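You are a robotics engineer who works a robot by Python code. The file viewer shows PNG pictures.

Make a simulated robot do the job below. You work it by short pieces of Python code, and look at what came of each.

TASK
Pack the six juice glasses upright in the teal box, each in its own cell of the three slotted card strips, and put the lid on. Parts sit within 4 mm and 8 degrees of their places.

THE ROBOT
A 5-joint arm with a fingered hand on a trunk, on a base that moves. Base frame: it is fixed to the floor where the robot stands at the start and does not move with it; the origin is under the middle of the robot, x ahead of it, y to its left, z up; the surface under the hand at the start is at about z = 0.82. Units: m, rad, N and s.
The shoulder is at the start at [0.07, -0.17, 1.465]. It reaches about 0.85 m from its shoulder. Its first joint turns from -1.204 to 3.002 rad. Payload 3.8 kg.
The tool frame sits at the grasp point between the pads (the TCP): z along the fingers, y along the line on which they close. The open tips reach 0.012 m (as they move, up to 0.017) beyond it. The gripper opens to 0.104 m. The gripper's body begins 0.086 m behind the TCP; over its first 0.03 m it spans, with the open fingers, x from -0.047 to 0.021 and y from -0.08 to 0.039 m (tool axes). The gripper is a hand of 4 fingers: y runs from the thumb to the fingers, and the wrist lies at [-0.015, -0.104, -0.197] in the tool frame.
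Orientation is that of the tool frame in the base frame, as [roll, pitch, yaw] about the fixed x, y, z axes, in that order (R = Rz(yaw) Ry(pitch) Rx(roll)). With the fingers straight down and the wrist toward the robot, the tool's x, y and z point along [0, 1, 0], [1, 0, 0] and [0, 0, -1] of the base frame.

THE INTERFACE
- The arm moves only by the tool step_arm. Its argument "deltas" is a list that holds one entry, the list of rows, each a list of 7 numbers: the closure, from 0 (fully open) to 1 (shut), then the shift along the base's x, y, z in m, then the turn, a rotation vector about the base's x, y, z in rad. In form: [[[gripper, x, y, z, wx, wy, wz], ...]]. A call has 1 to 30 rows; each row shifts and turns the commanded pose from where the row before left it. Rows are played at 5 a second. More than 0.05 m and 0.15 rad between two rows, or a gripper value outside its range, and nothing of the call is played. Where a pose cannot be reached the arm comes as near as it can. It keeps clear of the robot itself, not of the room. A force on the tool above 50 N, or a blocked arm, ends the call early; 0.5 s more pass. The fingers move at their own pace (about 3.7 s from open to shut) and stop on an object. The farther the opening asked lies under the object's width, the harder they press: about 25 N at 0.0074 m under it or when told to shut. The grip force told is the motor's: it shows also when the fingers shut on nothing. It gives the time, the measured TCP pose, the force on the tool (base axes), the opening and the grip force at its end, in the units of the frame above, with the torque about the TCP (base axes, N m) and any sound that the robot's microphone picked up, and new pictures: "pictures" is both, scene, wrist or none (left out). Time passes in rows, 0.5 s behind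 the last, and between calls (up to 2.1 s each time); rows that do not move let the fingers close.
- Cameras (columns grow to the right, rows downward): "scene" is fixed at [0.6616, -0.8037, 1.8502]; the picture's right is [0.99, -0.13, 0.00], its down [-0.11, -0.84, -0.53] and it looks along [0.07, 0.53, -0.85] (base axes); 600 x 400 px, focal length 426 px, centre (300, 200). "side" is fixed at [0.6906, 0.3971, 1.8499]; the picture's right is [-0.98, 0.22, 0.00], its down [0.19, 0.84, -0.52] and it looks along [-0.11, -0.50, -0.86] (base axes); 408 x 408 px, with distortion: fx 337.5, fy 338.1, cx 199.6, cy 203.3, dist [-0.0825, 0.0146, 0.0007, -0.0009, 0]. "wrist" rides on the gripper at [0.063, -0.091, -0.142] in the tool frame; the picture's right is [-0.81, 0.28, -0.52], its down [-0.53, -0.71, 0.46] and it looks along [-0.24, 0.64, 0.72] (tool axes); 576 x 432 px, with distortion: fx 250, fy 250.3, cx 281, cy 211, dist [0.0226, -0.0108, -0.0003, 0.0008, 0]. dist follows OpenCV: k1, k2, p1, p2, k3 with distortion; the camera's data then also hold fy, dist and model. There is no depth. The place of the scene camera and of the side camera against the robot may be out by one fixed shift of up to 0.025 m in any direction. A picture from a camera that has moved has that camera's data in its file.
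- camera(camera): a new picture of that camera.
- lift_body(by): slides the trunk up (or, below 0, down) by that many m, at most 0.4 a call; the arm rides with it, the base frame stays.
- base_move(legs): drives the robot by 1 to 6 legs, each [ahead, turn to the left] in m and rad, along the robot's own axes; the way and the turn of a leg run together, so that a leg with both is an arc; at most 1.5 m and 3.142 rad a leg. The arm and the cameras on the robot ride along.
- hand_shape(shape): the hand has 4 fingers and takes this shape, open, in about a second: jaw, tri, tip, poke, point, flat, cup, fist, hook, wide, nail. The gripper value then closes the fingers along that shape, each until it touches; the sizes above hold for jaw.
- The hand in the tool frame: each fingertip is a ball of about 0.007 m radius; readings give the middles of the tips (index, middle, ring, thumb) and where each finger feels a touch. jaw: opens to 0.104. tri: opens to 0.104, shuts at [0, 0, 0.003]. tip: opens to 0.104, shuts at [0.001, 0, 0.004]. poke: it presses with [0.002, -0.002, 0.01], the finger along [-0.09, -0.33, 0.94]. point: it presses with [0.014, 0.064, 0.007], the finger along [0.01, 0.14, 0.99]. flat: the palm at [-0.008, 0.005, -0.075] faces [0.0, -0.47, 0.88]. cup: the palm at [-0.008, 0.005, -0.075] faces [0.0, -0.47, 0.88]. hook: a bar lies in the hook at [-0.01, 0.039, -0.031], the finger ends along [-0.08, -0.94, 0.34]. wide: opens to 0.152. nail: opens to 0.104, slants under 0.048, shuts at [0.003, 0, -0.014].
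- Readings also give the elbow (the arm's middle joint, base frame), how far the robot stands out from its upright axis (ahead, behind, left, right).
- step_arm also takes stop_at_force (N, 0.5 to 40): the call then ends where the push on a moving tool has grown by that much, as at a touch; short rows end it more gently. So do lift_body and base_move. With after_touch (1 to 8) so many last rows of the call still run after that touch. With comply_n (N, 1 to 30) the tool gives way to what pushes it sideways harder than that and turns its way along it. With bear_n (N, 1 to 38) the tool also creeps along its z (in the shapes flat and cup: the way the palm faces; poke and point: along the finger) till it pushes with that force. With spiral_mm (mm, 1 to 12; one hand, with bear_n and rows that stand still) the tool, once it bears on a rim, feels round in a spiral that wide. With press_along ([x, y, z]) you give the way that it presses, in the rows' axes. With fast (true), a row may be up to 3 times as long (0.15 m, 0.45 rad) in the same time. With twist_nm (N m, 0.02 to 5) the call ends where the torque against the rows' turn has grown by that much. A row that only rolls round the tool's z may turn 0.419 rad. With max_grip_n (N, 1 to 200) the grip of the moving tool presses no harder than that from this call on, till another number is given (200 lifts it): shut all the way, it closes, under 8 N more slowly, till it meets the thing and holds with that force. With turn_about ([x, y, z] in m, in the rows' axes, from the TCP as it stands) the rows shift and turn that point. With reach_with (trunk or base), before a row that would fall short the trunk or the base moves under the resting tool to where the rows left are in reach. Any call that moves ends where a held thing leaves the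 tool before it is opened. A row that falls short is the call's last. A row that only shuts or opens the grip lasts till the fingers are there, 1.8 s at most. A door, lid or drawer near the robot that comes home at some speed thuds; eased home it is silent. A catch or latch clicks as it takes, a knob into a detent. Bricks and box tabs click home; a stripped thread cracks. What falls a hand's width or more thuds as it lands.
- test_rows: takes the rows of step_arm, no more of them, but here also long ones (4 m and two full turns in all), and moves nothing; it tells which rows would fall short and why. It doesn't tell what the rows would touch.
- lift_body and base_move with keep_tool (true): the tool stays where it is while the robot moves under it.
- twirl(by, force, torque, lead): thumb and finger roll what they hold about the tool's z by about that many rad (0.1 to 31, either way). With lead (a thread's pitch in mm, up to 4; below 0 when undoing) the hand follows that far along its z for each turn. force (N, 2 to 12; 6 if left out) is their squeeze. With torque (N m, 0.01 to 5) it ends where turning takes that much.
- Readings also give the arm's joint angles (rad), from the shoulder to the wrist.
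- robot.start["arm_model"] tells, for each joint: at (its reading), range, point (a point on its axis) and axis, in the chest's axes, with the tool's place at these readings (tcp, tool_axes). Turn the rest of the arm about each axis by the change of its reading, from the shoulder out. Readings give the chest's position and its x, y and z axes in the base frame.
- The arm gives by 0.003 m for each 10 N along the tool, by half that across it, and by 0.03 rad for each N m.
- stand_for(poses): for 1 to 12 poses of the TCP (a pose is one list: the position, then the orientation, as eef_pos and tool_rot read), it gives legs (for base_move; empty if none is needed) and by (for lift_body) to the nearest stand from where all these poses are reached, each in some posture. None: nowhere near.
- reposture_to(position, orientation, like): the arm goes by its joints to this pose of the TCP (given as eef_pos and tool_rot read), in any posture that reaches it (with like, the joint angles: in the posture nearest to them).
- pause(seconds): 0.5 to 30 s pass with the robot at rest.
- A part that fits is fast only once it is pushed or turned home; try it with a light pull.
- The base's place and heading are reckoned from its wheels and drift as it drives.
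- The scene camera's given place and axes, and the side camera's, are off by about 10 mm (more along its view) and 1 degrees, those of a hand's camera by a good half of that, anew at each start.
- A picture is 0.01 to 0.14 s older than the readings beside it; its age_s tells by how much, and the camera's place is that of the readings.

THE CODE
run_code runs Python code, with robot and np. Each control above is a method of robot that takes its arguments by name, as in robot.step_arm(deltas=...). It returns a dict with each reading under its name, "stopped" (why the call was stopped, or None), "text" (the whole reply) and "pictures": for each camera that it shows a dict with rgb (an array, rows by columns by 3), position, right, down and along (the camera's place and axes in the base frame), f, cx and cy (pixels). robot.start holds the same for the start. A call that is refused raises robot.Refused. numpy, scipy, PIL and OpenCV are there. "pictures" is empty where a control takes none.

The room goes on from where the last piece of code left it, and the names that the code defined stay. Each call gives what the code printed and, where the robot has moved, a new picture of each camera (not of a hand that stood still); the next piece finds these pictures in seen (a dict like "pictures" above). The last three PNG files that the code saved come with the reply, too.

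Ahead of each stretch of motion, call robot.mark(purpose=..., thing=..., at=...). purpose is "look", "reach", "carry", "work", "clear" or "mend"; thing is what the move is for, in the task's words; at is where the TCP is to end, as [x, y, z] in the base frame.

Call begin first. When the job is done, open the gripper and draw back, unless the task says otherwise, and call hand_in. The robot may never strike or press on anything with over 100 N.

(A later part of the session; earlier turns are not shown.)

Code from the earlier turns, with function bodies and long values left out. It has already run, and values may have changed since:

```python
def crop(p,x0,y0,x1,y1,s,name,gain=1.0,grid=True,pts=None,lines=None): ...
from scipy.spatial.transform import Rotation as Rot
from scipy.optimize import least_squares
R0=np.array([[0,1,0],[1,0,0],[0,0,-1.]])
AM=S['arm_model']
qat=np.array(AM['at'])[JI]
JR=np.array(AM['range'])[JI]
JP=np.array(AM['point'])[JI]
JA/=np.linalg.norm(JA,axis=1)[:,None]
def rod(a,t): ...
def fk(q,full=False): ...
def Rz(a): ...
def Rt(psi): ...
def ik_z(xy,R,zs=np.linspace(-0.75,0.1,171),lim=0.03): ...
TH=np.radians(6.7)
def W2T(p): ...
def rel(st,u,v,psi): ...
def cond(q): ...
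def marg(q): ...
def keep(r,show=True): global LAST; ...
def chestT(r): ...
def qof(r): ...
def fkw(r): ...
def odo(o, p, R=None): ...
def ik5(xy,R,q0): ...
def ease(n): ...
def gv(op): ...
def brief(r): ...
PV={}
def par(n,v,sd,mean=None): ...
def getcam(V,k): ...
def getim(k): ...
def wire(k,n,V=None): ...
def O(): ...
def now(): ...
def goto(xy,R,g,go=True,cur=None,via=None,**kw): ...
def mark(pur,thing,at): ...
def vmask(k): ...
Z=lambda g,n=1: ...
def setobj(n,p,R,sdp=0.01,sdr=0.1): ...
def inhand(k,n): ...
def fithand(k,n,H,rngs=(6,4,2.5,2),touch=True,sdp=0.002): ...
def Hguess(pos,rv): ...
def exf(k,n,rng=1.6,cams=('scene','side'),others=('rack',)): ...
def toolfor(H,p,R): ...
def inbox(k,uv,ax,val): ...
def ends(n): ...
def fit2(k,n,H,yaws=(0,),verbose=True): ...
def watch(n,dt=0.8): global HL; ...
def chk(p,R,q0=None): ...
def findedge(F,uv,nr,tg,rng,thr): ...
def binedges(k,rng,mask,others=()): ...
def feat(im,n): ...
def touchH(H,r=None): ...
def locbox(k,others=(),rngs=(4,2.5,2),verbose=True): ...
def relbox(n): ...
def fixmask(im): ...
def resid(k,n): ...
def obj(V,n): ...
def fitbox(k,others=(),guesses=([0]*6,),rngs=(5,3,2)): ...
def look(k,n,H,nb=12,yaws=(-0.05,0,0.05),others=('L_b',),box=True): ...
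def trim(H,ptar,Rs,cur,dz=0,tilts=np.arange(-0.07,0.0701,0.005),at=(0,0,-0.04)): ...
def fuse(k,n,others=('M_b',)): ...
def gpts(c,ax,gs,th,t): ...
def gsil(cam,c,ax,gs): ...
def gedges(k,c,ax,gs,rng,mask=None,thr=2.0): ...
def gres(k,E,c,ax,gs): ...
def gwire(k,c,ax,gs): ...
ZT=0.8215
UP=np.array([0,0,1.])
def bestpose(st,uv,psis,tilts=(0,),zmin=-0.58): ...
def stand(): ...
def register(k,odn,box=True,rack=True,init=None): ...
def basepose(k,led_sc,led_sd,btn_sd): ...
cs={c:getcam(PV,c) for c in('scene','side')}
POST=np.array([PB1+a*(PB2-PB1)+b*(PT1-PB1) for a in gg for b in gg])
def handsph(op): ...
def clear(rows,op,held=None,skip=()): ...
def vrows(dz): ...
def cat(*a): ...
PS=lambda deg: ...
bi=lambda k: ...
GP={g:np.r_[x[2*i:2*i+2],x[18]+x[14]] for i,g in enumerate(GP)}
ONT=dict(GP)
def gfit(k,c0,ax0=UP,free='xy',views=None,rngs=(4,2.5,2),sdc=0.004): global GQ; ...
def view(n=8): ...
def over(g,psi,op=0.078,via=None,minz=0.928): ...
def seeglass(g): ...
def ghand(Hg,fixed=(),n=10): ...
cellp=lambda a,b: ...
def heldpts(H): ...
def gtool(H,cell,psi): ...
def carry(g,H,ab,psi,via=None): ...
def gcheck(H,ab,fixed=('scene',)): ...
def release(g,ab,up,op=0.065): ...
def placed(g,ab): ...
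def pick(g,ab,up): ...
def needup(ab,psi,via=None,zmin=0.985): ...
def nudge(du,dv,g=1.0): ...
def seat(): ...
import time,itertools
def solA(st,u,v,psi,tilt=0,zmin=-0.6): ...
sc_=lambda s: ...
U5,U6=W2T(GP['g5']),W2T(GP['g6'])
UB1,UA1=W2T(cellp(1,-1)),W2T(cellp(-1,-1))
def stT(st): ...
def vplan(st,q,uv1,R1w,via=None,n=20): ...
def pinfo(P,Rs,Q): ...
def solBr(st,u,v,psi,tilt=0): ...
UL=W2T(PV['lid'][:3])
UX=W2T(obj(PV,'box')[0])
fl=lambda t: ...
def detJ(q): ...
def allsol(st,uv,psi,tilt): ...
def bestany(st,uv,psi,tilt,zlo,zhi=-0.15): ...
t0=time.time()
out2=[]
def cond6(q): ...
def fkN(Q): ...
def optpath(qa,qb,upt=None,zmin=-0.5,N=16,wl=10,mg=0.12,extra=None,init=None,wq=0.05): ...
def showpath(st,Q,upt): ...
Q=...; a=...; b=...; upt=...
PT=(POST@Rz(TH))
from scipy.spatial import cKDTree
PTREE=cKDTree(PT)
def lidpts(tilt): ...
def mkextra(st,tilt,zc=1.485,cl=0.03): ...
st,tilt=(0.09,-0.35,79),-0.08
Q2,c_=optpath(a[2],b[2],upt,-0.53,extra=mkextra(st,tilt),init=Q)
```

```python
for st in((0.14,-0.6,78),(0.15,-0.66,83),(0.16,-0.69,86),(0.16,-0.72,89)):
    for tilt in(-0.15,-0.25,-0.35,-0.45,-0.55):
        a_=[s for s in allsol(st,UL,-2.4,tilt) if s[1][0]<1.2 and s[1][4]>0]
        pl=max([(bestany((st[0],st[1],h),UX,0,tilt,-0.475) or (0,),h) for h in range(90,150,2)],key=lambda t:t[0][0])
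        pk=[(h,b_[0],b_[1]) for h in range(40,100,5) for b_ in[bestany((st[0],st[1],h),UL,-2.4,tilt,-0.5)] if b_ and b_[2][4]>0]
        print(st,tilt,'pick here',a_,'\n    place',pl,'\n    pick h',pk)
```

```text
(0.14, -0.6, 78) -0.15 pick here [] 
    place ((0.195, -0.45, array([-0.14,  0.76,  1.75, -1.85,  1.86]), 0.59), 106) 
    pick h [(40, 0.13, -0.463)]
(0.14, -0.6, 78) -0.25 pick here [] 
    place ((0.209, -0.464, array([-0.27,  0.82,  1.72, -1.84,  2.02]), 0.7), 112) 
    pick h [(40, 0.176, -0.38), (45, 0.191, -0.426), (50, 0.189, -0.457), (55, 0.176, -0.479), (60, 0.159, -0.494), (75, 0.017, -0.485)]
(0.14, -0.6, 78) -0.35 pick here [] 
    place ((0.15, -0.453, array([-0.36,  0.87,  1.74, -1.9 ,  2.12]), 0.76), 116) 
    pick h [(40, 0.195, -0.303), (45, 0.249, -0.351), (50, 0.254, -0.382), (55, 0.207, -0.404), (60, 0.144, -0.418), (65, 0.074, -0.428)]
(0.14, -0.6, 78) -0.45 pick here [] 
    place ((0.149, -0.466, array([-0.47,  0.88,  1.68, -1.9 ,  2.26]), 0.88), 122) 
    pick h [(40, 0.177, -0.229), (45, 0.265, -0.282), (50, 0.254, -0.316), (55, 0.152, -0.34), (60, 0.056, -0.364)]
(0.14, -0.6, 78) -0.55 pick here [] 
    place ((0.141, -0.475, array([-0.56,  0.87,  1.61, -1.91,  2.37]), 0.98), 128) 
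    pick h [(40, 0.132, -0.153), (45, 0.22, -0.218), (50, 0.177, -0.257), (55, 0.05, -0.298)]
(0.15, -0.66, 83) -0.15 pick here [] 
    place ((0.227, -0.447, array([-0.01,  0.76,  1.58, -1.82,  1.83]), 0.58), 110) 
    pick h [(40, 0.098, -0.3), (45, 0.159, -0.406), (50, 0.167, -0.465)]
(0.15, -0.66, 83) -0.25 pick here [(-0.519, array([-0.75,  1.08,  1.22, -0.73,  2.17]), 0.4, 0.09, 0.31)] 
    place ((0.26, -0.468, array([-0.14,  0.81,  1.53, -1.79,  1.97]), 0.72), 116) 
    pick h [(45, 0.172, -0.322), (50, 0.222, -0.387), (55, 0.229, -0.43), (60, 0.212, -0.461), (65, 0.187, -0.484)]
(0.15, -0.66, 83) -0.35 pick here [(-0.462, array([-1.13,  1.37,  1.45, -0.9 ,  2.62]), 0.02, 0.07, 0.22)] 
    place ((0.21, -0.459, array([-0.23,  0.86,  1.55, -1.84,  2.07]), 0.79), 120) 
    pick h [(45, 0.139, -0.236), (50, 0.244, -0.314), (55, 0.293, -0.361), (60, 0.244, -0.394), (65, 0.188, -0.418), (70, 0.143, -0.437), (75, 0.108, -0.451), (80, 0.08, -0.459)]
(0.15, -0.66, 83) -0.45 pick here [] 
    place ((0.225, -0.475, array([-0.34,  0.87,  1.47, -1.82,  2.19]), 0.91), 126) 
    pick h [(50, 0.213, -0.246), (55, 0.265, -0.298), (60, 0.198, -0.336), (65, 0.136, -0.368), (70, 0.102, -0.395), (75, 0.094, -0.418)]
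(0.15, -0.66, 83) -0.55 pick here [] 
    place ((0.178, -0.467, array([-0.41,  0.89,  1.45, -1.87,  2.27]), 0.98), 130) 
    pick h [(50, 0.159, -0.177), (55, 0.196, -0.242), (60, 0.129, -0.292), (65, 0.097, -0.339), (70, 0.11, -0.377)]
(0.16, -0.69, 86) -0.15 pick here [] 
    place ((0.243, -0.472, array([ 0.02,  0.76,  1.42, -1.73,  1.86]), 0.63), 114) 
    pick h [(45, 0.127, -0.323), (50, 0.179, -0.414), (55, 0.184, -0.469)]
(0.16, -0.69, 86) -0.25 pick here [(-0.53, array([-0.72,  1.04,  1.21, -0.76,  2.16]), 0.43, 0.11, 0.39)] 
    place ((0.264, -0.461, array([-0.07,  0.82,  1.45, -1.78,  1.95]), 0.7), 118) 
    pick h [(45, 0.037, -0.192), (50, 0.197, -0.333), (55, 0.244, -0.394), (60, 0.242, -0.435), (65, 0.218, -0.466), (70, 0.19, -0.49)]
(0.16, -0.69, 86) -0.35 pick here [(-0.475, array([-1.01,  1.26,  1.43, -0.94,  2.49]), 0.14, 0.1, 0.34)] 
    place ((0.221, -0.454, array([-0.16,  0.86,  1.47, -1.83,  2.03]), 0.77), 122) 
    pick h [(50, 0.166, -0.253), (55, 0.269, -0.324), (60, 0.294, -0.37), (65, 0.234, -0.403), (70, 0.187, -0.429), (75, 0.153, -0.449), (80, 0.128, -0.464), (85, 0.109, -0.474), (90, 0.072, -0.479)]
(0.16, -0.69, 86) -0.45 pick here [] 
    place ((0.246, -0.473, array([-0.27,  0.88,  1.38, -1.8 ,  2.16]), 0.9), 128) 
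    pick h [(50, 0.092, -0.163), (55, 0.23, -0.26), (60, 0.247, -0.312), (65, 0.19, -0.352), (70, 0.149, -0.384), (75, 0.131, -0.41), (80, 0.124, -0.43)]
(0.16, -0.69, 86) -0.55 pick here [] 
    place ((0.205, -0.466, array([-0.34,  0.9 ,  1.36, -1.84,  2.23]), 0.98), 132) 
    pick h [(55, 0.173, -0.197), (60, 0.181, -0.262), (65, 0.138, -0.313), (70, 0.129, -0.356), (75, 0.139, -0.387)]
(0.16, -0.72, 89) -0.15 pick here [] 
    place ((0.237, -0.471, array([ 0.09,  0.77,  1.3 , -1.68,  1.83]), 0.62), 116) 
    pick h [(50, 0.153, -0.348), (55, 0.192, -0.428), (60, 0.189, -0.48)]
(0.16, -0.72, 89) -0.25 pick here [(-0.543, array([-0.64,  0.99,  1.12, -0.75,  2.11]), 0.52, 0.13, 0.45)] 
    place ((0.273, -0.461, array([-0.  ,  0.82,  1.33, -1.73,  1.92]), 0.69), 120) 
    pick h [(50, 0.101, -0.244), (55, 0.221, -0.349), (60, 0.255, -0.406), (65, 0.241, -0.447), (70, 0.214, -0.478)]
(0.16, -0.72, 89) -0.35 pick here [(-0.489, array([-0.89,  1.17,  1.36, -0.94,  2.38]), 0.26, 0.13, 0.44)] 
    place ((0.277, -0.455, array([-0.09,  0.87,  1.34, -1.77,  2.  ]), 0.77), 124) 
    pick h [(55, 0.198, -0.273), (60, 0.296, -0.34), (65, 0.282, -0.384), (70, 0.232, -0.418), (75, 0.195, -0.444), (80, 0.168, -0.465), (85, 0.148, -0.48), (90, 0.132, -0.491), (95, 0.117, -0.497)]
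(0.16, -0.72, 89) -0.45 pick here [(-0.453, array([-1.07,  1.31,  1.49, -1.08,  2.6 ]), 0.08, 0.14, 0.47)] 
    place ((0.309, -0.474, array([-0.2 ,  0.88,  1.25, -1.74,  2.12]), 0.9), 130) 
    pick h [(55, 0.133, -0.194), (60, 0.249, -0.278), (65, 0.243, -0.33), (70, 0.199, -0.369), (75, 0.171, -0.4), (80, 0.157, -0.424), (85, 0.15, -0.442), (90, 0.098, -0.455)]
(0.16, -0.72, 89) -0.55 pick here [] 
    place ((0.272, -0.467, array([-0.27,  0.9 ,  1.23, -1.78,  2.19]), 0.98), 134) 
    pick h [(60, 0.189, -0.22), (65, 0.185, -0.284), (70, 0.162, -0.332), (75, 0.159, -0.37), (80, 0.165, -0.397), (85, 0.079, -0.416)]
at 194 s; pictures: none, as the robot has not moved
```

```python
def arc(st,d,dh,s=1.0):
    a=np.radians(dh)*s;h=np.radians(st[2]);ch=d*s*(np.sinc(a/2/np.pi))
    return (st[0]+ch*np.cos(h+a/2),st[1]+ch*np.sin(h+a/2),st[2]+dh*s)
def postd(X):
    du=(0.635+(X[:,2]-0.82)*0.57)-X[:,0];dv=-0.275-X[:,1];dz=X[:,2]-1.085
    return np.maximum(np.maximum(du*0.87,dv),dz).min()
def lidplan(st,tilt,show=4):
    pk=[s for s in allsol(st,UL,-2.4,tilt) if s[1][0]<1.2 and s[1][4]>0];print(st,tilt,'pick',pk);L=[]
    for d in np.arange(0,0.6,0.04):
        for dh in range(-20,60,4):
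            s4=arc(st,d,dh)
            if s4[0]>0.21: continue
            b=bestany(s4,UX,0,tilt,-0.48)
            if b is None or b[2][4]<0: continue
            p,R=fk(b[2]);X=p+lidpts(tilt)@R.T
            cl=min(postd(X@Rz(np.radians(s_[2])).T+[s_[0],s_[1],1.485]) for s in np.linspace(0,1,15) for s_ in[arc(st,d,dh,s)])
            L.append((b[0] if cl>0.02 else cl-0.02,round(float(d),2),dh,np.round(s4,2),b,round(float(cl),3)))
    for l in sorted(L,key=lambda l:-l[0])[:show]: print('   ',l)
for st in((0.16,-0.71,88),(0.13,-0.7,88),(0.13,-0.68,90),(0.15,-0.74,92)):
    a=solA(st,*UB1,141);b=solA(st,*UA1,141)
    print('GL',st,round(sc_(a),2),round(sc_(b),2),[(ps_,round(float(sc_(s)),2),round(float(s[0]),2)) for ps_ in range(0,60,10) for s in [solA(st,*U6,ps_)] if s],[(ps_,round(float(sc_(s)),2),round(float(s[0]),3)) for ps_ in range(80,125,5) for s in [solA(st,*U5,ps_)] if s])
    for tilt in(-0.25,-0.3,-0.35): lidplan(st,tilt,2)
```

```text
GL (0.16, -0.71, 88) 0.24 0.22 [(10, 0.1, -0.47), (20, 0.24, -0.47), (30, 0.26, -0.45), (40, 0.22, -0.42)] [(85, 0.3, -0.599), (90, 0.26, -0.585), (95, 0.22, -0.572), (100, 0.18, -0.56), (105, 0.14, -0.548), (110, 0.1, -0.536), (115, 0.06, -0.526)]
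(0.16, -0.71, 88) -0.25 pick [(-0.539, array([-0.66,  1.01,  1.15, -0.76,  2.12]), 0.49, 0.12, 0.43)]
    (0.173, 0.32, 16, array([  0.13,  -0.39, 104.  ]), (0.173, -0.444, array([-0.86,  0.94,  2.23, -1.87,  2.4 ]), 0.49), 0.021)
    (0.157, 0.36, 16, array([  0.12,  -0.35, 104.  ]), (0.157, -0.438, array([-1.04,  1.  ,  2.29, -1.84,  2.56]), 0.42), 0.024)
(0.16, -0.71, 88) -0.3 pick [(-0.509, array([-0.8 ,  1.1 ,  1.29, -0.85,  2.27]), 0.35, 0.13, 0.42)]
    (0.119, 0.36, 16, array([  0.12,  -0.35, 104.  ]), (0.119, -0.417, array([-1.05,  1.04,  2.35, -1.93,  2.58]), 0.41), 0.036)
    (0.081, 0.32, 16, array([  0.13,  -0.39, 104.  ]), (0.081, -0.42, array([-0.87,  0.98,  2.29, -1.97,  2.42]), 0.47), 0.026)
(0.16, -0.71, 88) -0.35 pick [(-0.484, array([-0.93,  1.19,  1.38, -0.94,  2.41]), 0.23, 0.13, 0.41)]
    (0.072, 0.36, 20, array([  0.11,  -0.36, 108.  ]), (0.072, -0.426, array([-1.12,  1.04,  2.28, -1.9 ,  2.68]), 0.46), 0.024)
    (np.float64(-0.009591674492792895), 0.32, 20, array([  0.12,  -0.39, 108.  ]), (0.119, -0.433, array([-0.95,  0.99,  2.22, -1.93,  2.52]), 0.53), 0.01)
GL (0.13, -0.7, 88) 0.25 0.28 [(10, 0.06, -0.42), (20, 0.18, -0.41), (30, 0.17, -0.37)] [(80, 0.3, -0.59), (85, 0.3, -0.576), (90, 0.26, -0.563), (95, 0.22, -0.55), (100, 0.18, -0.538), (105, 0.15, -0.525), (110, 0.11, -0.514), (115, 0.07, -0.502)]
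(0.13, -0.7, 88) -0.25 pick [(-0.547, array([-0.54,  0.97,  0.93, -0.61,  2.02]), 0.61, 0.11, 0.38)]
    (0.207, 0.32, 12, array([  0.11,  -0.38, 100.  ]), (0.207, -0.439, array([-0.85,  0.98,  2.23, -1.84,  2.36]), 0.48), 0.036)
    (0.161, 0.36, 12, array([  0.1 ,  -0.34, 100.  ]), (0.161, -0.436, array([-1.03,  1.05,  2.29, -1.8 ,  2.53]), 0.41), 0.042)
(0.13, -0.7, 88) -0.3 pick [(-0.514, array([-0.72,  1.07,  1.12, -0.73,  2.19]), 0.43, 0.11, 0.39)]
    (0.238, 0.32, 16, array([  0.1 ,  -0.38, 104.  ]), (0.238, -0.449, array([-0.93,  1.  ,  2.17, -1.81,  2.48]), 0.53), 0.021)
    (0.147, 0.36, 12, array([  0.1 ,  -0.34, 100.  ]), (0.147, -0.415, array([-1.05,  1.09,  2.34, -1.89,  2.56]), 0.4), 0.049)
(0.13, -0.7, 88) -0.35 pick [(-0.485, array([-0.87,  1.17,  1.24, -0.82,  2.36]), 0.28, 0.11, 0.37)]
    (0.153, 0.32, 16, array([  0.1 ,  -0.38, 104.  ]), (0.153, -0.428, array([-0.95,  1.04,  2.22, -1.89,  2.5 ]), 0.52), 0.028)
    (0.114, 0.28, 16, array([  0.1 ,  -0.42, 104.  ]), (0.114, -0.425, array([-0.79,  1.  ,  2.18, -1.93,  2.36]), 0.57), 0.024)
GL (0.13, -0.68, 90) 0.33 0.36 [(10, 0.09, -0.41), (20, 0.18, -0.38)] [(80, 0.28, -0.591), (85, 0.3, -0.577), (90, 0.28, -0.563), (95, 0.23, -0.55), (100, 0.19, -0.537), (105, 0.15, -0.524), (110, 0.11, -0.511), (115, 0.07, -0.5)]
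(0.13, -0.68, 90) -0.25 pick [(-0.541, array([-0.69,  1.  ,  0.96, -0.58,  2.16]), 0.46, 0.09, 0.31)]
    (0.22, 0.32, 12, array([  0.1 ,  -0.36, 102.  ]), (0.22, -0.457, array([-0.97,  1.  ,  2.18, -1.74,  2.49]), 0.49), 0.024)
    (0.188, 0.32, 8, array([ 0.11, -0.36, 98.  ]), (0.188, -0.427, array([-0.9 ,  1.02,  2.29, -1.86,  2.39]), 0.43), 0.047)
(0.13, -0.68, 90) -0.3 pick [(-0.504, array([-0.9 ,  1.12,  1.15, -0.7 ,  2.38]), 0.25, 0.08, 0.28)]
    (0.202, 0.32, 12, array([  0.1 ,  -0.36, 102.  ]), (0.202, -0.436, array([-0.99,  1.04,  2.24, -1.83,  2.52]), 0.48), 0.035)
    (0.175, 0.28, 12, array([  0.1,  -0.4, 102. ]), (0.175, -0.435, array([-0.82,  0.99,  2.19, -1.87,  2.36]), 0.53), 0.028)
(0.13, -0.68, 90) -0.35 pick [(-0.476, array([-1.09,  1.24,  1.28, -0.79,  2.59]), 0.07, 0.07, 0.25)]
    (0.132, 0.32, 12, array([  0.1 ,  -0.36, 102.  ]), (0.132, -0.415, array([-1.  ,  1.08,  2.29, -1.92,  2.54]), 0.47), 0.04)
    (0.126, 0.32, 16, array([  0.09,  -0.36, 106.  ]), (0.126, -0.442, array([-1.07,  1.05,  2.18, -1.81,  2.62]), 0.52), 0.02)
GL (0.15, -0.74, 92) 0.23 0.26 [(10, 0.06, -0.45), (20, 0.21, -0.45), (30, 0.24, -0.43), (40, 0.13, -0.39)] [(90, 0.29, -0.588), (95, 0.25, -0.575), (100, 0.21, -0.562), (105, 0.17, -0.55), (110, 0.13, -0.538), (115, 0.09, -0.526), (120, 0.06, -0.515)]
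(0.15, -0.74, 92) -0.25 pick [(-0.556, array([-0.55,  0.94,  0.96, -0.68,  2.06]), 0.6, 0.12, 0.46)]
    (0.181, 0.36, 8, array([  0.11,  -0.38, 100.  ]), (0.181, -0.434, array([-0.84,  0.98,  2.25, -1.87,  2.36]), 0.47), 0.037)
    (0.168, 0.4, 8, array([  0.11,  -0.34, 100.  ]), (0.168, -0.433, array([-1.02,  1.05,  2.3 , -1.82,  2.53]), 0.41), 0.044)
(0.15, -0.74, 92) -0.3 pick [(-0.526, array([-0.69,  1.03,  1.12, -0.79,  2.2 ]), 0.46, 0.14, 0.48)]
    (0.222, 0.36, 12, array([  0.1 ,  -0.38, 104.  ]), (0.222, -0.446, array([-0.93,  1.  ,  2.18, -1.83,  2.47]), 0.53), 0.022)
    (0.139, 0.4, 8, array([  0.11,  -0.34, 100.  ]), (0.139, -0.412, array([-1.04,  1.09,  2.35, -1.91,  2.55]), 0.4), 0.052)
(0.15, -0.74, 92) -0.35 pick [(-0.501, array([-0.81,  1.11,  1.24, -0.88,  2.32]), 0.34, 0.15, 0.48)]
    (0.136, 0.36, 12, array([  0.1 ,  -0.38, 104.  ]), (0.136, -0.425, array([-0.94,  1.03,  2.24, -1.91,  2.49]), 0.52), 0.03)
    (0.09, 0.32, 12, array([  0.11,  -0.42, 104.  ]), (0.09, -0.42, array([-0.78,  0.99,  2.2 , -1.96,  2.35]), 0.55), 0.031)
at 194 s; pictures: none, as the robot has not moved
```

```python
release('g4',(1,0),0.165,op=0.064)
k=placed('g4',(1,0))
print('other table leg',W2T(cs['side'].onz((290,113),0.0)),'its top corner',W2T(cs['side'].onz((327,20),0.82)),W2T(cs['side'].onz((180,45),0.82)),'shelf',W2T(cs['side'].onz((365,65),0.0)))
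from scipy.optimize import fsolve
s0=tuple(stand());G3=(0.135,-0.70,88)
def ends(x): return np.array(arc(arc(s0,-0.10,x[0]),x[1],x[2]))-G3
x=fsolve(ends,[80,-0.6,-30]);print(x,arc(s0,-0.1,x[0]))
p,R=fk(qof(LAST));Hs=p+handsph(0.064)[:,:3]@R.T
for a_,d_,h_ in((s0,-0.1,x[0]),(arc(s0,-0.1,x[0]),x[1],x[2])):
    for s in np.linspace(0,1,7):
        s_=arc(a_,d_,h_,s);X=Hs@Rz(np.radians(s_[2])).T+[s_[0],s_[1],LAST['chest position'][2]];print(np.round(s_,3),np.round(X[0],3),round(PTREE.query(X)[0].min(),3))
LEGS=[[-0.10,float(np.radians(x[0]))],[float(x[1]),float(np.radians(x[2]))]]
```

```text
{'stopped': None, 'clock': 195.1, 'eef_pos': [0.5905, -0.0669, 0.9029], 'tool_rot': [3.141, 0.001, 2.37], 'force': [-0.3, -0.3, 0.0], 'mean force': [0.21, -0.23, -0.32], 'wrist_torque': [0.01, -0.02, 0.01], 'opening': 0.064, 'finger_force': 0.0, 'fingertips': [[0.0086, 0.0397, 0.0044], [-0.0082, 0.0389, 0.0046], [-0.0248, -0.0066, -0.0556], [0.0002, -0.0402, 0.0032]], 'joint angles': [-0.93, 1.735, 0.0, 1.71, 0.0, -0.171, 1.773], "joints allow a turn about the tool's z of": [0.175, 0.0], 'trunk travel left (down, up)': [-0.771, 0.169], 'chest position': [-0.0412, -0.0509, 1.3191]}
{'stopped': None, 'clock': 197.6, 'eef_pos': [0.5917, -0.0676, 1.0667], 'tool_rot': [3.139, 0.001, 2.37], 'force': [0.7, -0.5, -0.2], 'wrist_torque': [0.0, -0.02, 0.0], 'opening': 0.0641, 'finger_force': 0.1, 'fingertips': [[0.0086, 0.0397, 0.0044], [-0.0082, 0.0389, 0.0046], [-0.0248, -0.0066, -0.0556], [0.0002, -0.0402, 0.0032]], 'joint angles': [-0.929, 1.735, 0.0, 1.71, 0.0, -0.173, 1.773], 'trunk travel left (down, up)': [-0.936, 0.004], 'chest position': [-0.0416, -0.0502, 1.4831]}
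glass fit n [32, 9, 14] good 34.0 med 0.46 shift [ 1.1179 -0.1337  0.0002] tilt [0. 0.]
placed off [ 1.0957 -0.2593 29.8106]
other table leg [-0.5574 -1.2976] its top corner [-0.5289 -1.1894] [ 0.3285 -1.2025] shelf [-1.5005 -1.64  ]
[ 86.723   -0.6036 -40.3199] (np.float64(-0.0492608057798374), np.float64(-0.138245130572332), np.float64(128.31994022276893))
[-0.041 -0.048 41.597] [ 0.611 -0.109  1.063] 0.159
[-0.052 -0.06  56.051] [0.595 0.043 1.063] 0.198
[-0.06  -0.075 70.505] [0.541 0.187 1.063] 0.268
[-0.063 -0.091 84.958] [0.453 0.312 1.063] 0.368
[-0.063 -0.108 99.412] [0.336 0.411 1.063] 0.477
[ -0.058  -0.124 113.866] [0.199 0.479 1.063] 0.601
[ -0.049  -0.138 128.32 ] [0.049 0.509 1.063] 0.73
[ -0.049  -0.138 128.32 ] [0.049 0.509 1.063] 0.73
[  0.008  -0.221 121.6  ] [0.182 0.411 1.063] 0.585
[  0.056  -0.309 114.88 ] [0.302 0.298 1.063] 0.46
[  0.093  -0.403 108.16 ] [0.408 0.171 1.063] 0.354
[  0.118  -0.5   101.44 ] [0.499 0.033 1.063] 0.26
[ 0.133 -0.599 94.72 ] [ 0.573 -0.114  1.063] 0.179
[ 0.135 -0.7   88.   ] [ 0.629 -0.27   1.063] 0.113
at 198 s; pictures: scene, wrist, side, b.png, c.png
```

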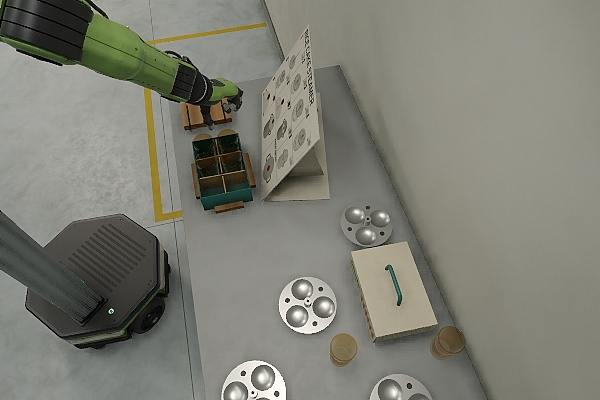

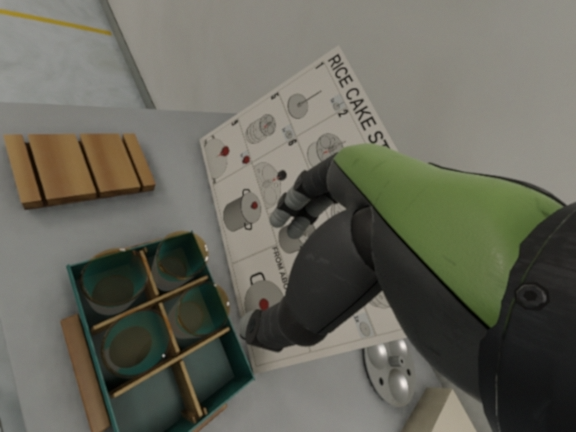

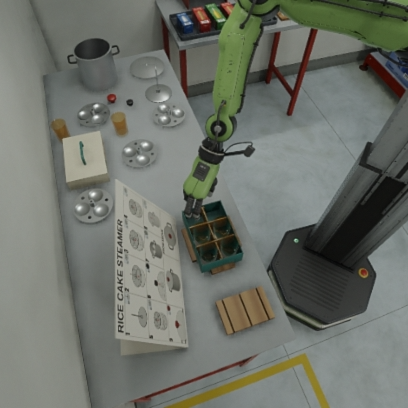

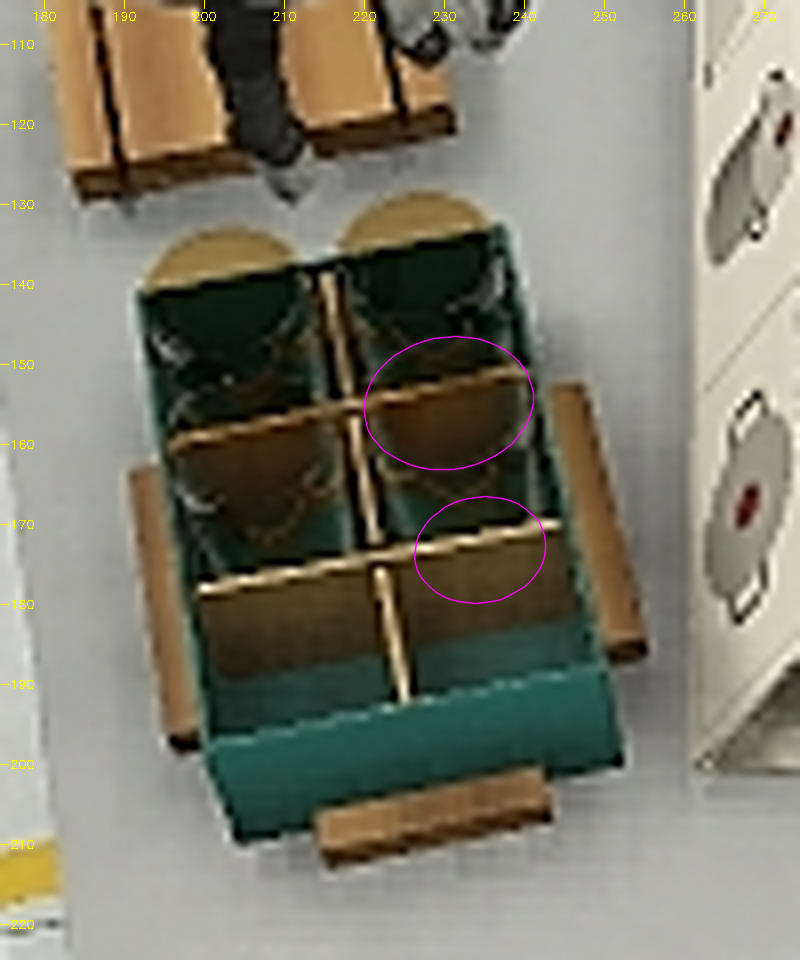

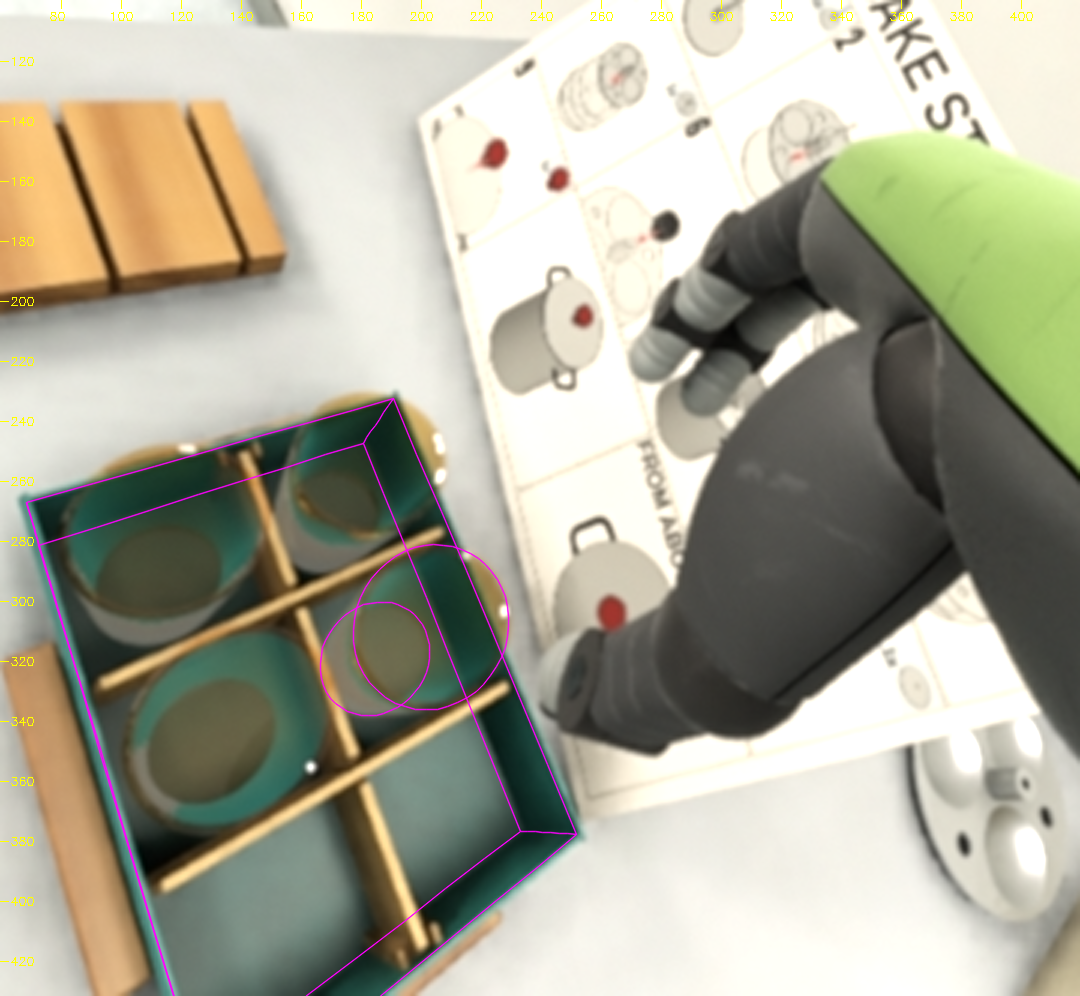

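```python
def ends(x): return np.array(arc(arc(arc(s0,-0.06,x[0]),x[1],0),-0.12,x[2]))-G3
x=fsolve(ends,[66,-0.5,-20]);print(x)
LEGS=[[-0.06,float(np.radians(x[0]))],[float(x[1]),0.0],[-0.12,float(np.radians(x[2]))]]
mark('reach','juice glass',GP['g5']-[0,0,0.01])
r=brief(robot.base_move(legs=LEGS));print(r['robot x, y, heading'])
ST=3;par('odo3',PV['odo2'],0.05)
print(stand(),W2T(now()[0]))
k=view();kS3=k
crop(getim(k),0,0,576,432,2,'a.png',1.5,lines=wire(k,'bin')+wire(k,'rack'),pts=[getcam(PV,k).proj(PV['Xdot'])])
```

```text
[ 68.1269  -0.5094 -21.7239]
{'stopped': None, 'clock': 205.3, 'eef_pos': [0.6671, -0.2252, 1.0678], 'tool_rot': [-3.141, 0.002, -3.092], 'force': [0.1, -0.6, 0.2], 'wrist_torque': [0.02, -0.01, -0.01], 'opening': 0.0641, 'finger_force': 0.0, 'fingertips': [[0.0086, 0.0397, 0.0044], [-0.0082, 0.0389, 0.0046], [-0.0248, -0.0066, -0.0556], [0.0002, -0.0402, 0.0032]], 'joint angles': [-0.93, 1.735, 0.0, 1.71, 0.0, -0.171, 1.773], 'trunk travel left (down, up)': [-0.936, 0.004], 'chest position': [0.2246, -0.6772, 1.4846]}
[0.2256, -0.6754, 1.669]
[ 0.147  -0.7025 88.7522] [ 0.6409 -0.3073]
at 205 s; pictures: scene, wrist, side, a.png
```

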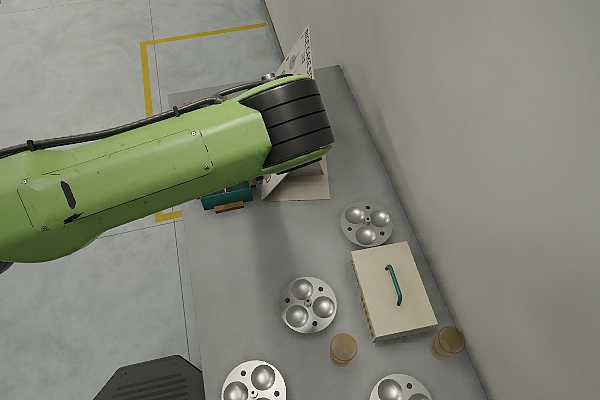

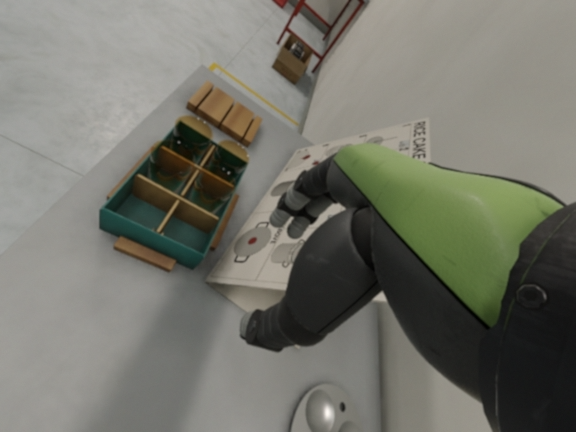

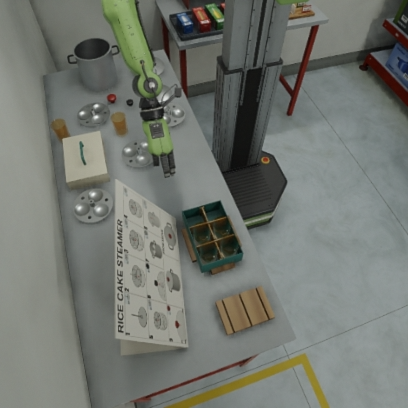

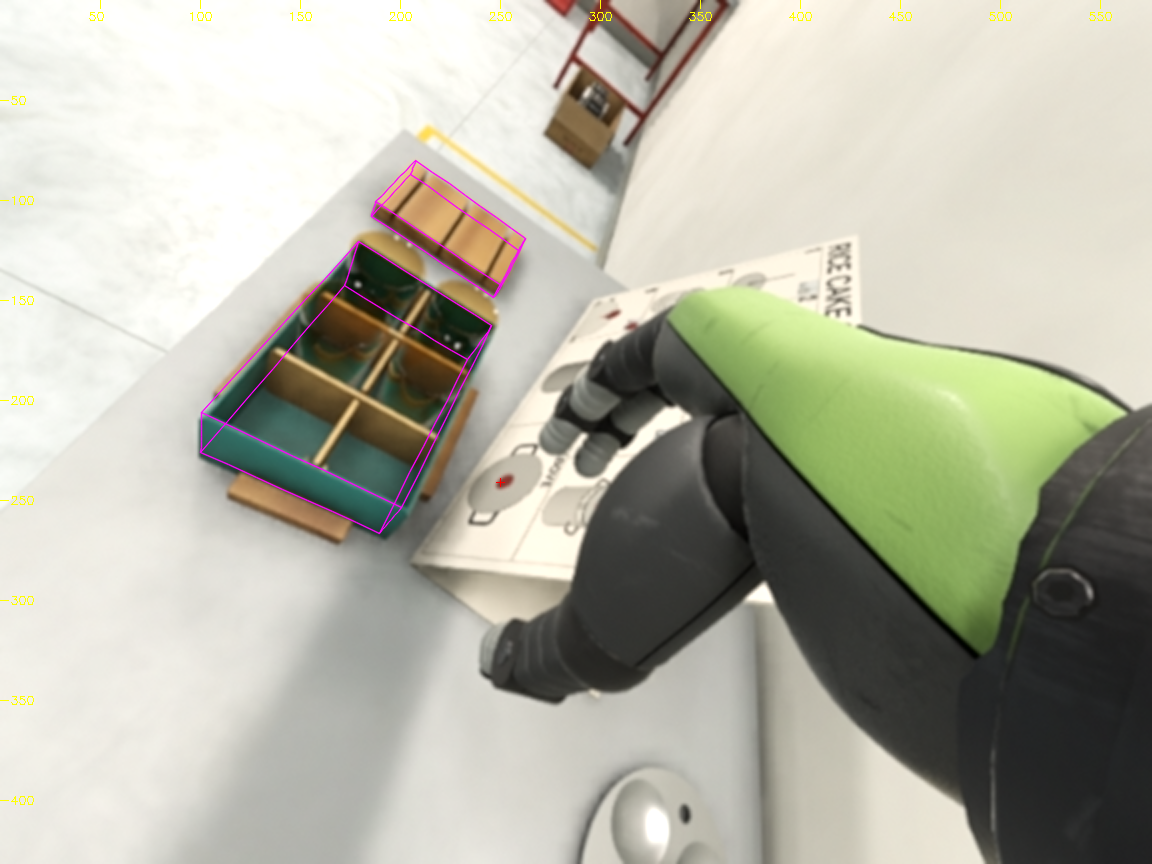

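```python
register(k,'odo3',init=[(PV['Xdot'],(252.5,240.3))])
c_=getcam(PV,k)
crop(getim(k),60,40,400,432,3,'a.png',1.5,lines=wire(k,'bin')+wire(k,'rack'),pts=[c_.proj(PV['Xdot']),c_.proj(PV['Xp2t'])])
for g in('g5','g6'):
    print(g,gfit(k,GP[g],views=['scene:'+k,'side:'+k])[0]-GP[g])
for psi in(90,95,100,105): print(psi,chk(GP['g5'],PS(psi)))
for psi in(15,20,25,30,35): print(psi,chk(GP['g6'],PS(psi)))
print(chk(cellp(1,-1),PS(141)),chk(cellp(-1,-1),PS(141)))
rows,ps=goto(GP['g5'],PS(100),gv(0.078),go=False);clear(rows,0.078)
```

```text
shift [-0.0037 -0.0035  0.    ]
w55/bin n41 0.03/0.15; w55/rack n37 0.14/0.16; cost 5.773223973798624
[ 0.0047 -0.0069 -0.0155] [0.0006 0.0006 0.0016] [-0.     -0.      0.0005  0.0014  0.0003 -0.    ] [ 0.1382 -0.6997 88.1205]
glass fit n [34, 23] good 55.0 med 0.10 shift [-0.0702 -0.1996  0.0001] tilt [ 0. -0.]
g5 [-0.0001 -0.0002  0.    ]
glass fit n [21, 16] good 37.0 med 0.13 shift [-0.0453  0.0667 -0.0001] tilt [ 0. -0.]
g6 [-0.      0.0001 -0.    ]
90 [(np.float64(-0.57), array([-0.94,  0.9 ,  0.77,  0.82,  0.87]), np.float64(0.212), np.float64(0.337))]
95 [(np.float64(-0.557), array([-0.98,  0.94,  0.79,  0.87,  0.84]), np.float64(0.171), np.float64(0.348))]
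100 [(np.float64(-0.544), array([-1.02,  0.97,  0.81,  0.91,  0.8 ]), np.float64(0.132), np.float64(0.353))]
105 [(np.float64(-0.532), array([-1.06,  1.  ,  0.82,  0.96,  0.76]), np.float64(0.094), np.float64(0.355))]
15 [(np.float64(-0.024), array([ 1.88,  1.71,  0.78, -1.73, -0.53]), np.float64(0.281), np.float64(0.362)), (np.float64(-0.43), array([-1.05,  1.17,  0.48,  0.42,  2.28]), np.float64(0.098), np.float64(0.26))]
20 [(np.float64(-0.037), array([ 1.94,  1.71,  0.75, -1.72, -0.63]), np.float64(0.284), np.float64(0.341)), (np.float64(-0.423), array([-1.  ,  1.16,  0.39,  0.52,  2.17]), np.float64(0.154), np.float64(0.253))]
25 [(np.float64(-0.053), array([ 1.99,  1.71,  0.72, -1.72, -0.73]), np.float64(0.29), np.float64(0.315)), (np.float64(-0.411), array([-0.96,  1.16,  0.31,  0.64,  2.08]), np.float64(0.193), np.float64(0.232))]
30 [(np.float64(-0.071), array([ 2.04,  1.72,  0.68, -1.71, -0.84]), np.float64(0.299), np.float64(0.284)), (np.float64(-0.393), array([-0.93,  1.16,  0.22,  0.76,  2.  ]), np.float64(0.183), np.float64(0.201))]
35 [(np.float64(-0.093), array([ 2.09,  1.73,  0.63, -1.69, -0.94]), np.float64(0.316), np.float64(0.244)), (np.float64(-0.366), array([-0.92,  1.18,  0.12,  0.91,  1.94]), np.float64(0.082), np.float64(0.155))]
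[(np.float64(-0.229), array([-0.76,  2.17,  1.36,  0.83,  1.46]), np.float64(0.393), np.float64(0.261)), (np.float64(0.079), array([-0.44,  2.44,  0.88,  1.53,  1.81]), np.float64(0.128), np.float64(0.263))] [(np.float64(-0.232), array([-0.7 ,  2.23,  1.6 ,  0.62,  1.53]), np.float64(0.334), np.float64(0.283)), (np.float64(0.085), array([-0.31,  2.5 ,  1.16,  1.35,  1.92]), np.float64(0.061), np.float64(0.269))]
n 19 z [1.061 1.052 1.04  1.026 1.01  0.993 0.977 0.962 0.949 0.939 0.931 0.926 0.924 0.924 0.926 0.93  0.934 0.937 0.94 ] q [-1.0202  0.9697  0.8085  0.9134  0.7975] marg 0.132 cond 0.326
{'g5': 0.005, 'pl2': 0.059}
at 205 s; pictures: scene, wrist, side, a.png
```

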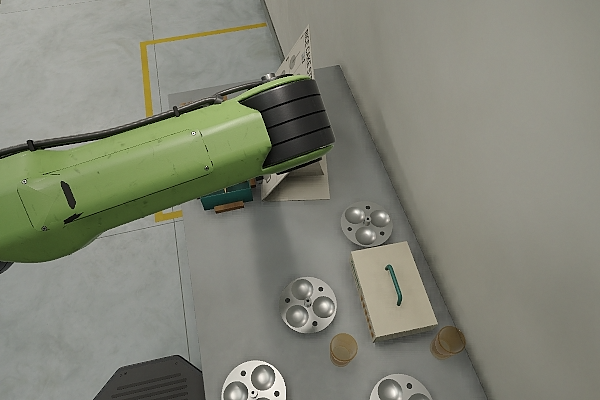

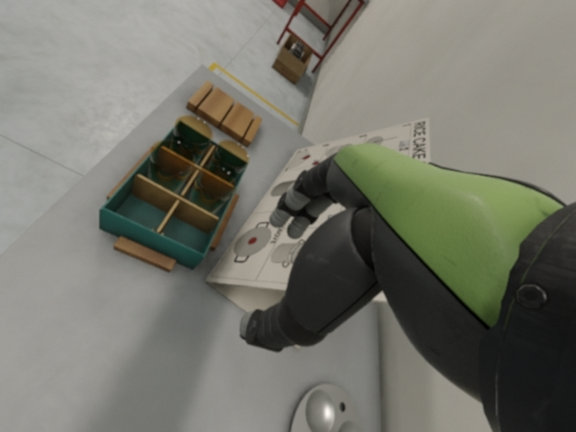

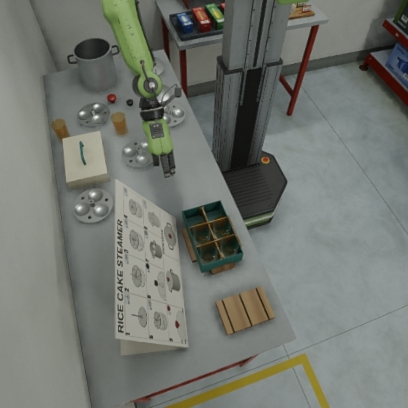

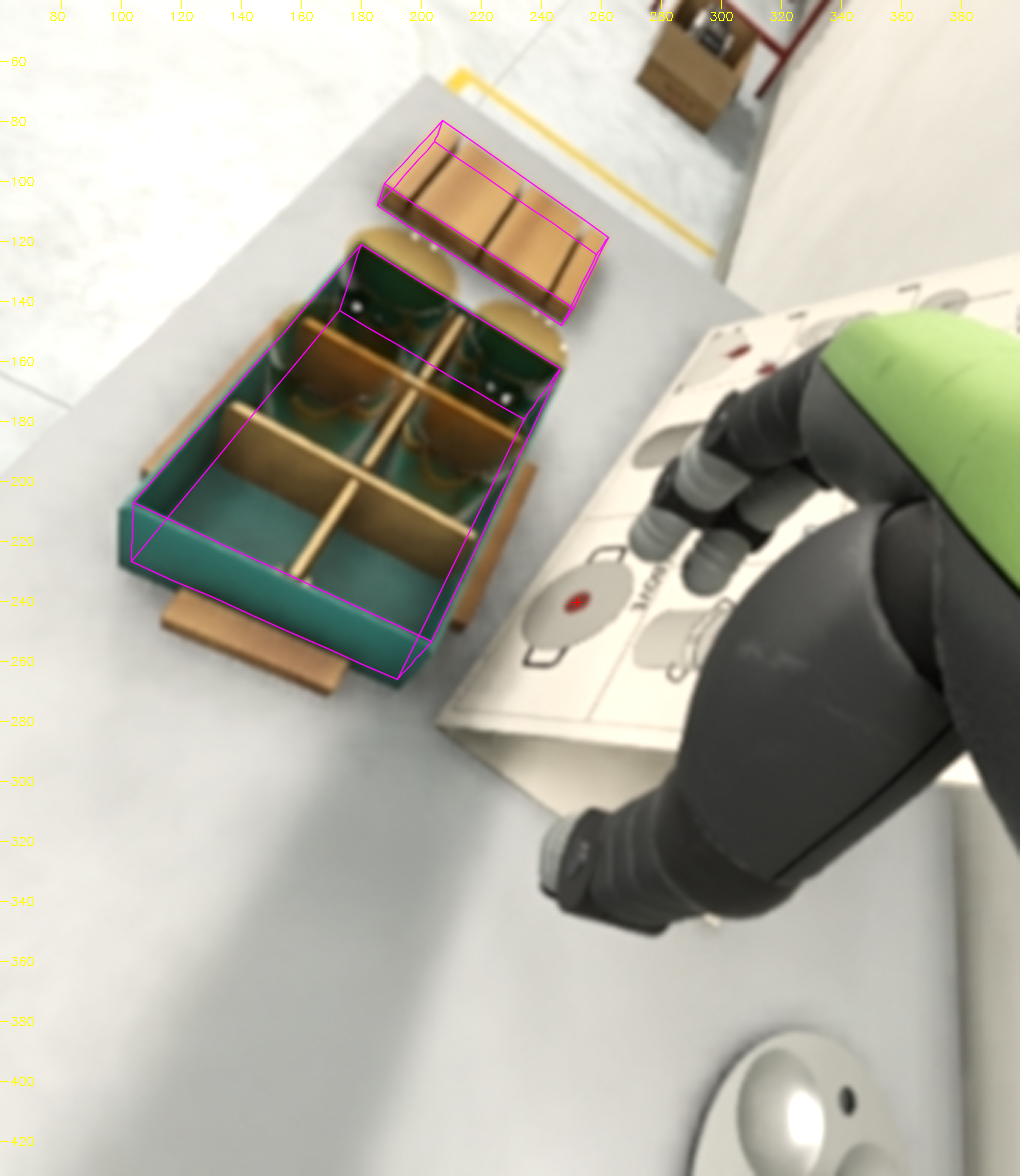

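```python
from scipy.interpolate import CubicSpline
def qgoal(xy,R,q0,cur=None):
    pc,Rc_=cur or now();pf,Rf=fkw(LAST);M=Rz(-O()[2]);pg=pf+M@(np.r_[xy[:2],pc[2]]-pc);Rg=M@(R@Rc_.T)@M.T@Rf
    c,Rc=chestT(LAST);return ik5((Rc.T@(pg-c))[:2],Rc.T@Rg,q0)[0]
def qseed(xy,R): return [s for s in chk(np.r_[xy[:2],0.9],R) if s[1][0]<1.2 and s[0]<-0.1][0][1]
def rowsQ(Q,g,step=0.03,astep=0.1):
    P,R=fkN(Q);dr=np.linalg.norm(Rot.from_matrix(R[1:]@R[:-1].transpose(0,2,1)).as_rotvec(),axis=1)
    L=np.r_[0,np.cumsum(np.maximum(np.maximum(np.linalg.norm(np.diff(P,axis=0),axis=1)/step,dr/astep),np.abs(np.diff(Q,axis=0)).max(1)/0.15))]
    sp=CubicSpline(L/L[-1],Q);n=min(30,max(2,int(np.ceil(L[-1]*1.3))));c,Rc=chestT(LAST)
    s=np.r_[0,ease(n)]
    if n==30:
        v=np.minimum(1,np.minimum(np.arange(1,n+1),np.arange(n,0,-1))/4.5);s=np.r_[0,np.cumsum(v)/v.sum()]
    Qs=sp(s);P,R=fkN(Qs);dr=Rot.from_matrix(R[1:]@R[:-1].transpose(0,2,1)).as_rotvec()
    rows=np.c_[np.full(n,g),np.diff(P,axis=0)@Rc.T,dr@Rc.T]
    print('n',n,'max step %.3f %.3f'%(np.linalg.norm(rows[:,1:4],axis=1).max(),np.linalg.norm(rows[:,4:],axis=1).max()),'marg %.2f c6 %.2f'%(min(map(marg,Qs)),min(map(cond6,Qs))),'z',np.round(P[:,2]+c[2],3))
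    return [rows.tolist()],c+P@Rc.T
def obsdist(X,rr,skip=()):
    """X (...,3) true world; smallest distance to any obstacle per point"""
    T_=X@Rz(TH);du=(0.635+(T_[...,2]-0.82)*0.57)-T_[...,0];dv=-0.255-(T_[...,2]-0.82)*0.12-T_[...,1];dz=T_[...,2]-1.087
    D=[np.maximum(np.maximum(du*0.87,dv),dz)-0.01,X[...,2]-ZT,1.05-T_[...,0]]
    sd=lambda e:np.linalg.norm(np.maximum(e,0),axis=-1)+np.minimum(e.max(-1),0)
    for n,o in(('box',obj(PV,'bout')),('lid',obj(PV,'lid')),('handle',(PV['lid'][:3]+[0,0,0.035],Rz(PV['lid'][3]),np.array([0.012,0.1,0.04])))):
        if n not in skip: a=(X-o[0])@o[1];D.append(sd(np.concatenate([np.abs(a[...,:2])-o[2][:2]/2,a[...,2:]],-1)))
    for c_,r_ in[(c_,0.03) for g,c_ in ONT.items() if g not in skip]+[(PV['Xp1t'],0.072),(PV['Xp2t'],0.072)]:
        D.append(sd(np.stack([np.linalg.norm(X[...,:2]-c_[:2],axis=-1)-r_,X[...,2]-c_[2]],-1)))
    return np.min(D,0)-rr
def mkobs(op,held=None,skip=(),cl=0.025,dz=0):
    S_=handsph(op)[[0,1,4,5,8,9,17]]
    if held is not None: S_=np.vstack([S_,np.c_[held,np.zeros(len(held))]])
    c,Rc=odo(O(),*chestT(LAST))
    def ex(P,R,Q):
        X=(P[:,None]+np.einsum('nij,kj->nki',R,S_[:,:3]))@Rc.T+c+[0,0,dz];X=np.concatenate([X[1:-1],(X[1:]+X[:-1])/2])
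        return np.maximum(cl-obsdist(X,S_[:,3],skip),0).ravel()*12
    return ex
def runrows(rows,xy=None,R=None,**kw):
    t=robot.test_rows(deltas=rows)['text'].split('\n')[0]
    if 'every row' not in t: raise RuntimeError(t)
    brief(robot.step_arm(deltas=rows,**kw));p,Rn=now()
    if xy is not None: print('err',(p[:2]-xy[:2])*1000,Rot.from_matrix(Rn@R.T).as_rotvec(),'z',p[2])
qg=qgoal(GP['g5'],PS(101),qseed(GP['g5'],PS(101)))
Q,c_=optpath(qof(LAST),qg,-UP,zmin=-0.541,extra=mkobs(0.078,cl=0.025),wl=0.3,mg=0.11)
showpath(stand(),Q,-UP);rows5,ps=rowsQ(Q,gv(0.078));clear(rows5,0.078);print(robot.test_rows(deltas=rows5)['text'])
```

```text
[ 0.636 -0.309 -0.417] psi 85 tilt [-0. -0.] [-0.93  1.74  1.71 -0.17  1.77] c6 0.34 det -0.81
[ 0.645 -0.33  -0.432] psi 87 tilt [0.   0.01] [-0.93  1.66  1.67 -0.11  1.68] c6 0.36 det -0.86
[ 0.654 -0.351 -0.446] psi 89 tilt [0.01 0.01] [-0.93  1.59  1.63 -0.04  1.58] c6 0.38 det -0.91
[ 0.663 -0.372 -0.46 ] psi 91 tilt [0.01 0.01] [-0.94  1.53  1.58  0.02  1.5 ] c6 0.40 det -0.96
[ 0.671 -0.395 -0.473] psi 92 tilt [0.01 0.01] [-0.94  1.47  1.53  0.09  1.41] c6 0.41 det -1.01
[ 0.679 -0.417 -0.485] psi 94 tilt [0.01 0.01] [-0.95  1.42  1.48  0.16  1.34] c6 0.42 det -1.07
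[ 0.687 -0.441 -0.496] psi 96 tilt [0.01 0.01] [-0.96  1.37  1.43  0.24  1.27] c6 0.42 det -1.12
[ 0.694 -0.465 -0.505] psi 97 tilt [0.02 0.01] [-0.97  1.32  1.37  0.31  1.21] c6 0.42 det -1.17
[ 0.7   -0.49  -0.514] psi 98 tilt [0.02 0.01] [-0.98  1.28  1.31  0.39  1.15] c6 0.42 det -1.22
[ 0.707 -0.516 -0.52 ] psi 99 tilt [0.02 0.01] [-0.99  1.24  1.25  0.46  1.09] c6 0.42 det -1.26
[ 0.712 -0.542 -0.526] psi 100 tilt [0.02 0.01] [-1.    1.21  1.19  0.53  1.04] c6 0.42 det -1.29
[ 0.717 -0.569 -0.53 ] psi 101 tilt [0.02 0.01] [-1.01  1.17  1.14  0.6   1.  ] c6 0.42 det -1.30
[ 0.721 -0.596 -0.534] psi 102 tilt [0.02 0.01] [-1.02  1.13  1.07  0.67  0.95] c6 0.42 det -1.31
[ 0.725 -0.624 -0.536] psi 102 tilt [0.02 0.01] [-1.03  1.1   1.01  0.74  0.91] c6 0.41 det -1.31
[ 0.727 -0.651 -0.538] psi 102 tilt [0.02 0.01] [-1.04  1.06  0.95  0.8   0.87] c6 0.41 det -1.29
[ 0.729 -0.679 -0.539] psi 102 tilt [0.01 0.  ] [-1.04  1.02  0.88  0.87  0.83] c6 0.40 det -1.26
[ 0.731 -0.706 -0.542] psi 101 tilt [-0. -0.] [-1.03  0.98  0.81  0.92  0.79] c6 0.38 det -1.21
n 19 max step 0.031 0.030 marg 0.12 c6 0.34 z [1.068 1.063 1.055 1.045 1.034 1.022 1.009 0.997 0.985 0.975 0.966 0.96  0.955 0.951 0.949 0.947 0.946 0.945 0.944 0.943]
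{'g5': 0.024}
every row is in reach
fingertips at the last pose, as now bent (base frame): [[0.793, -0.572, 0.938], [0.809, -0.566, 0.938], [0.84, -0.605, 0.998], [0.827, -0.644, 0.939]]
at 205 s; pictures: scene, wrist, side
```

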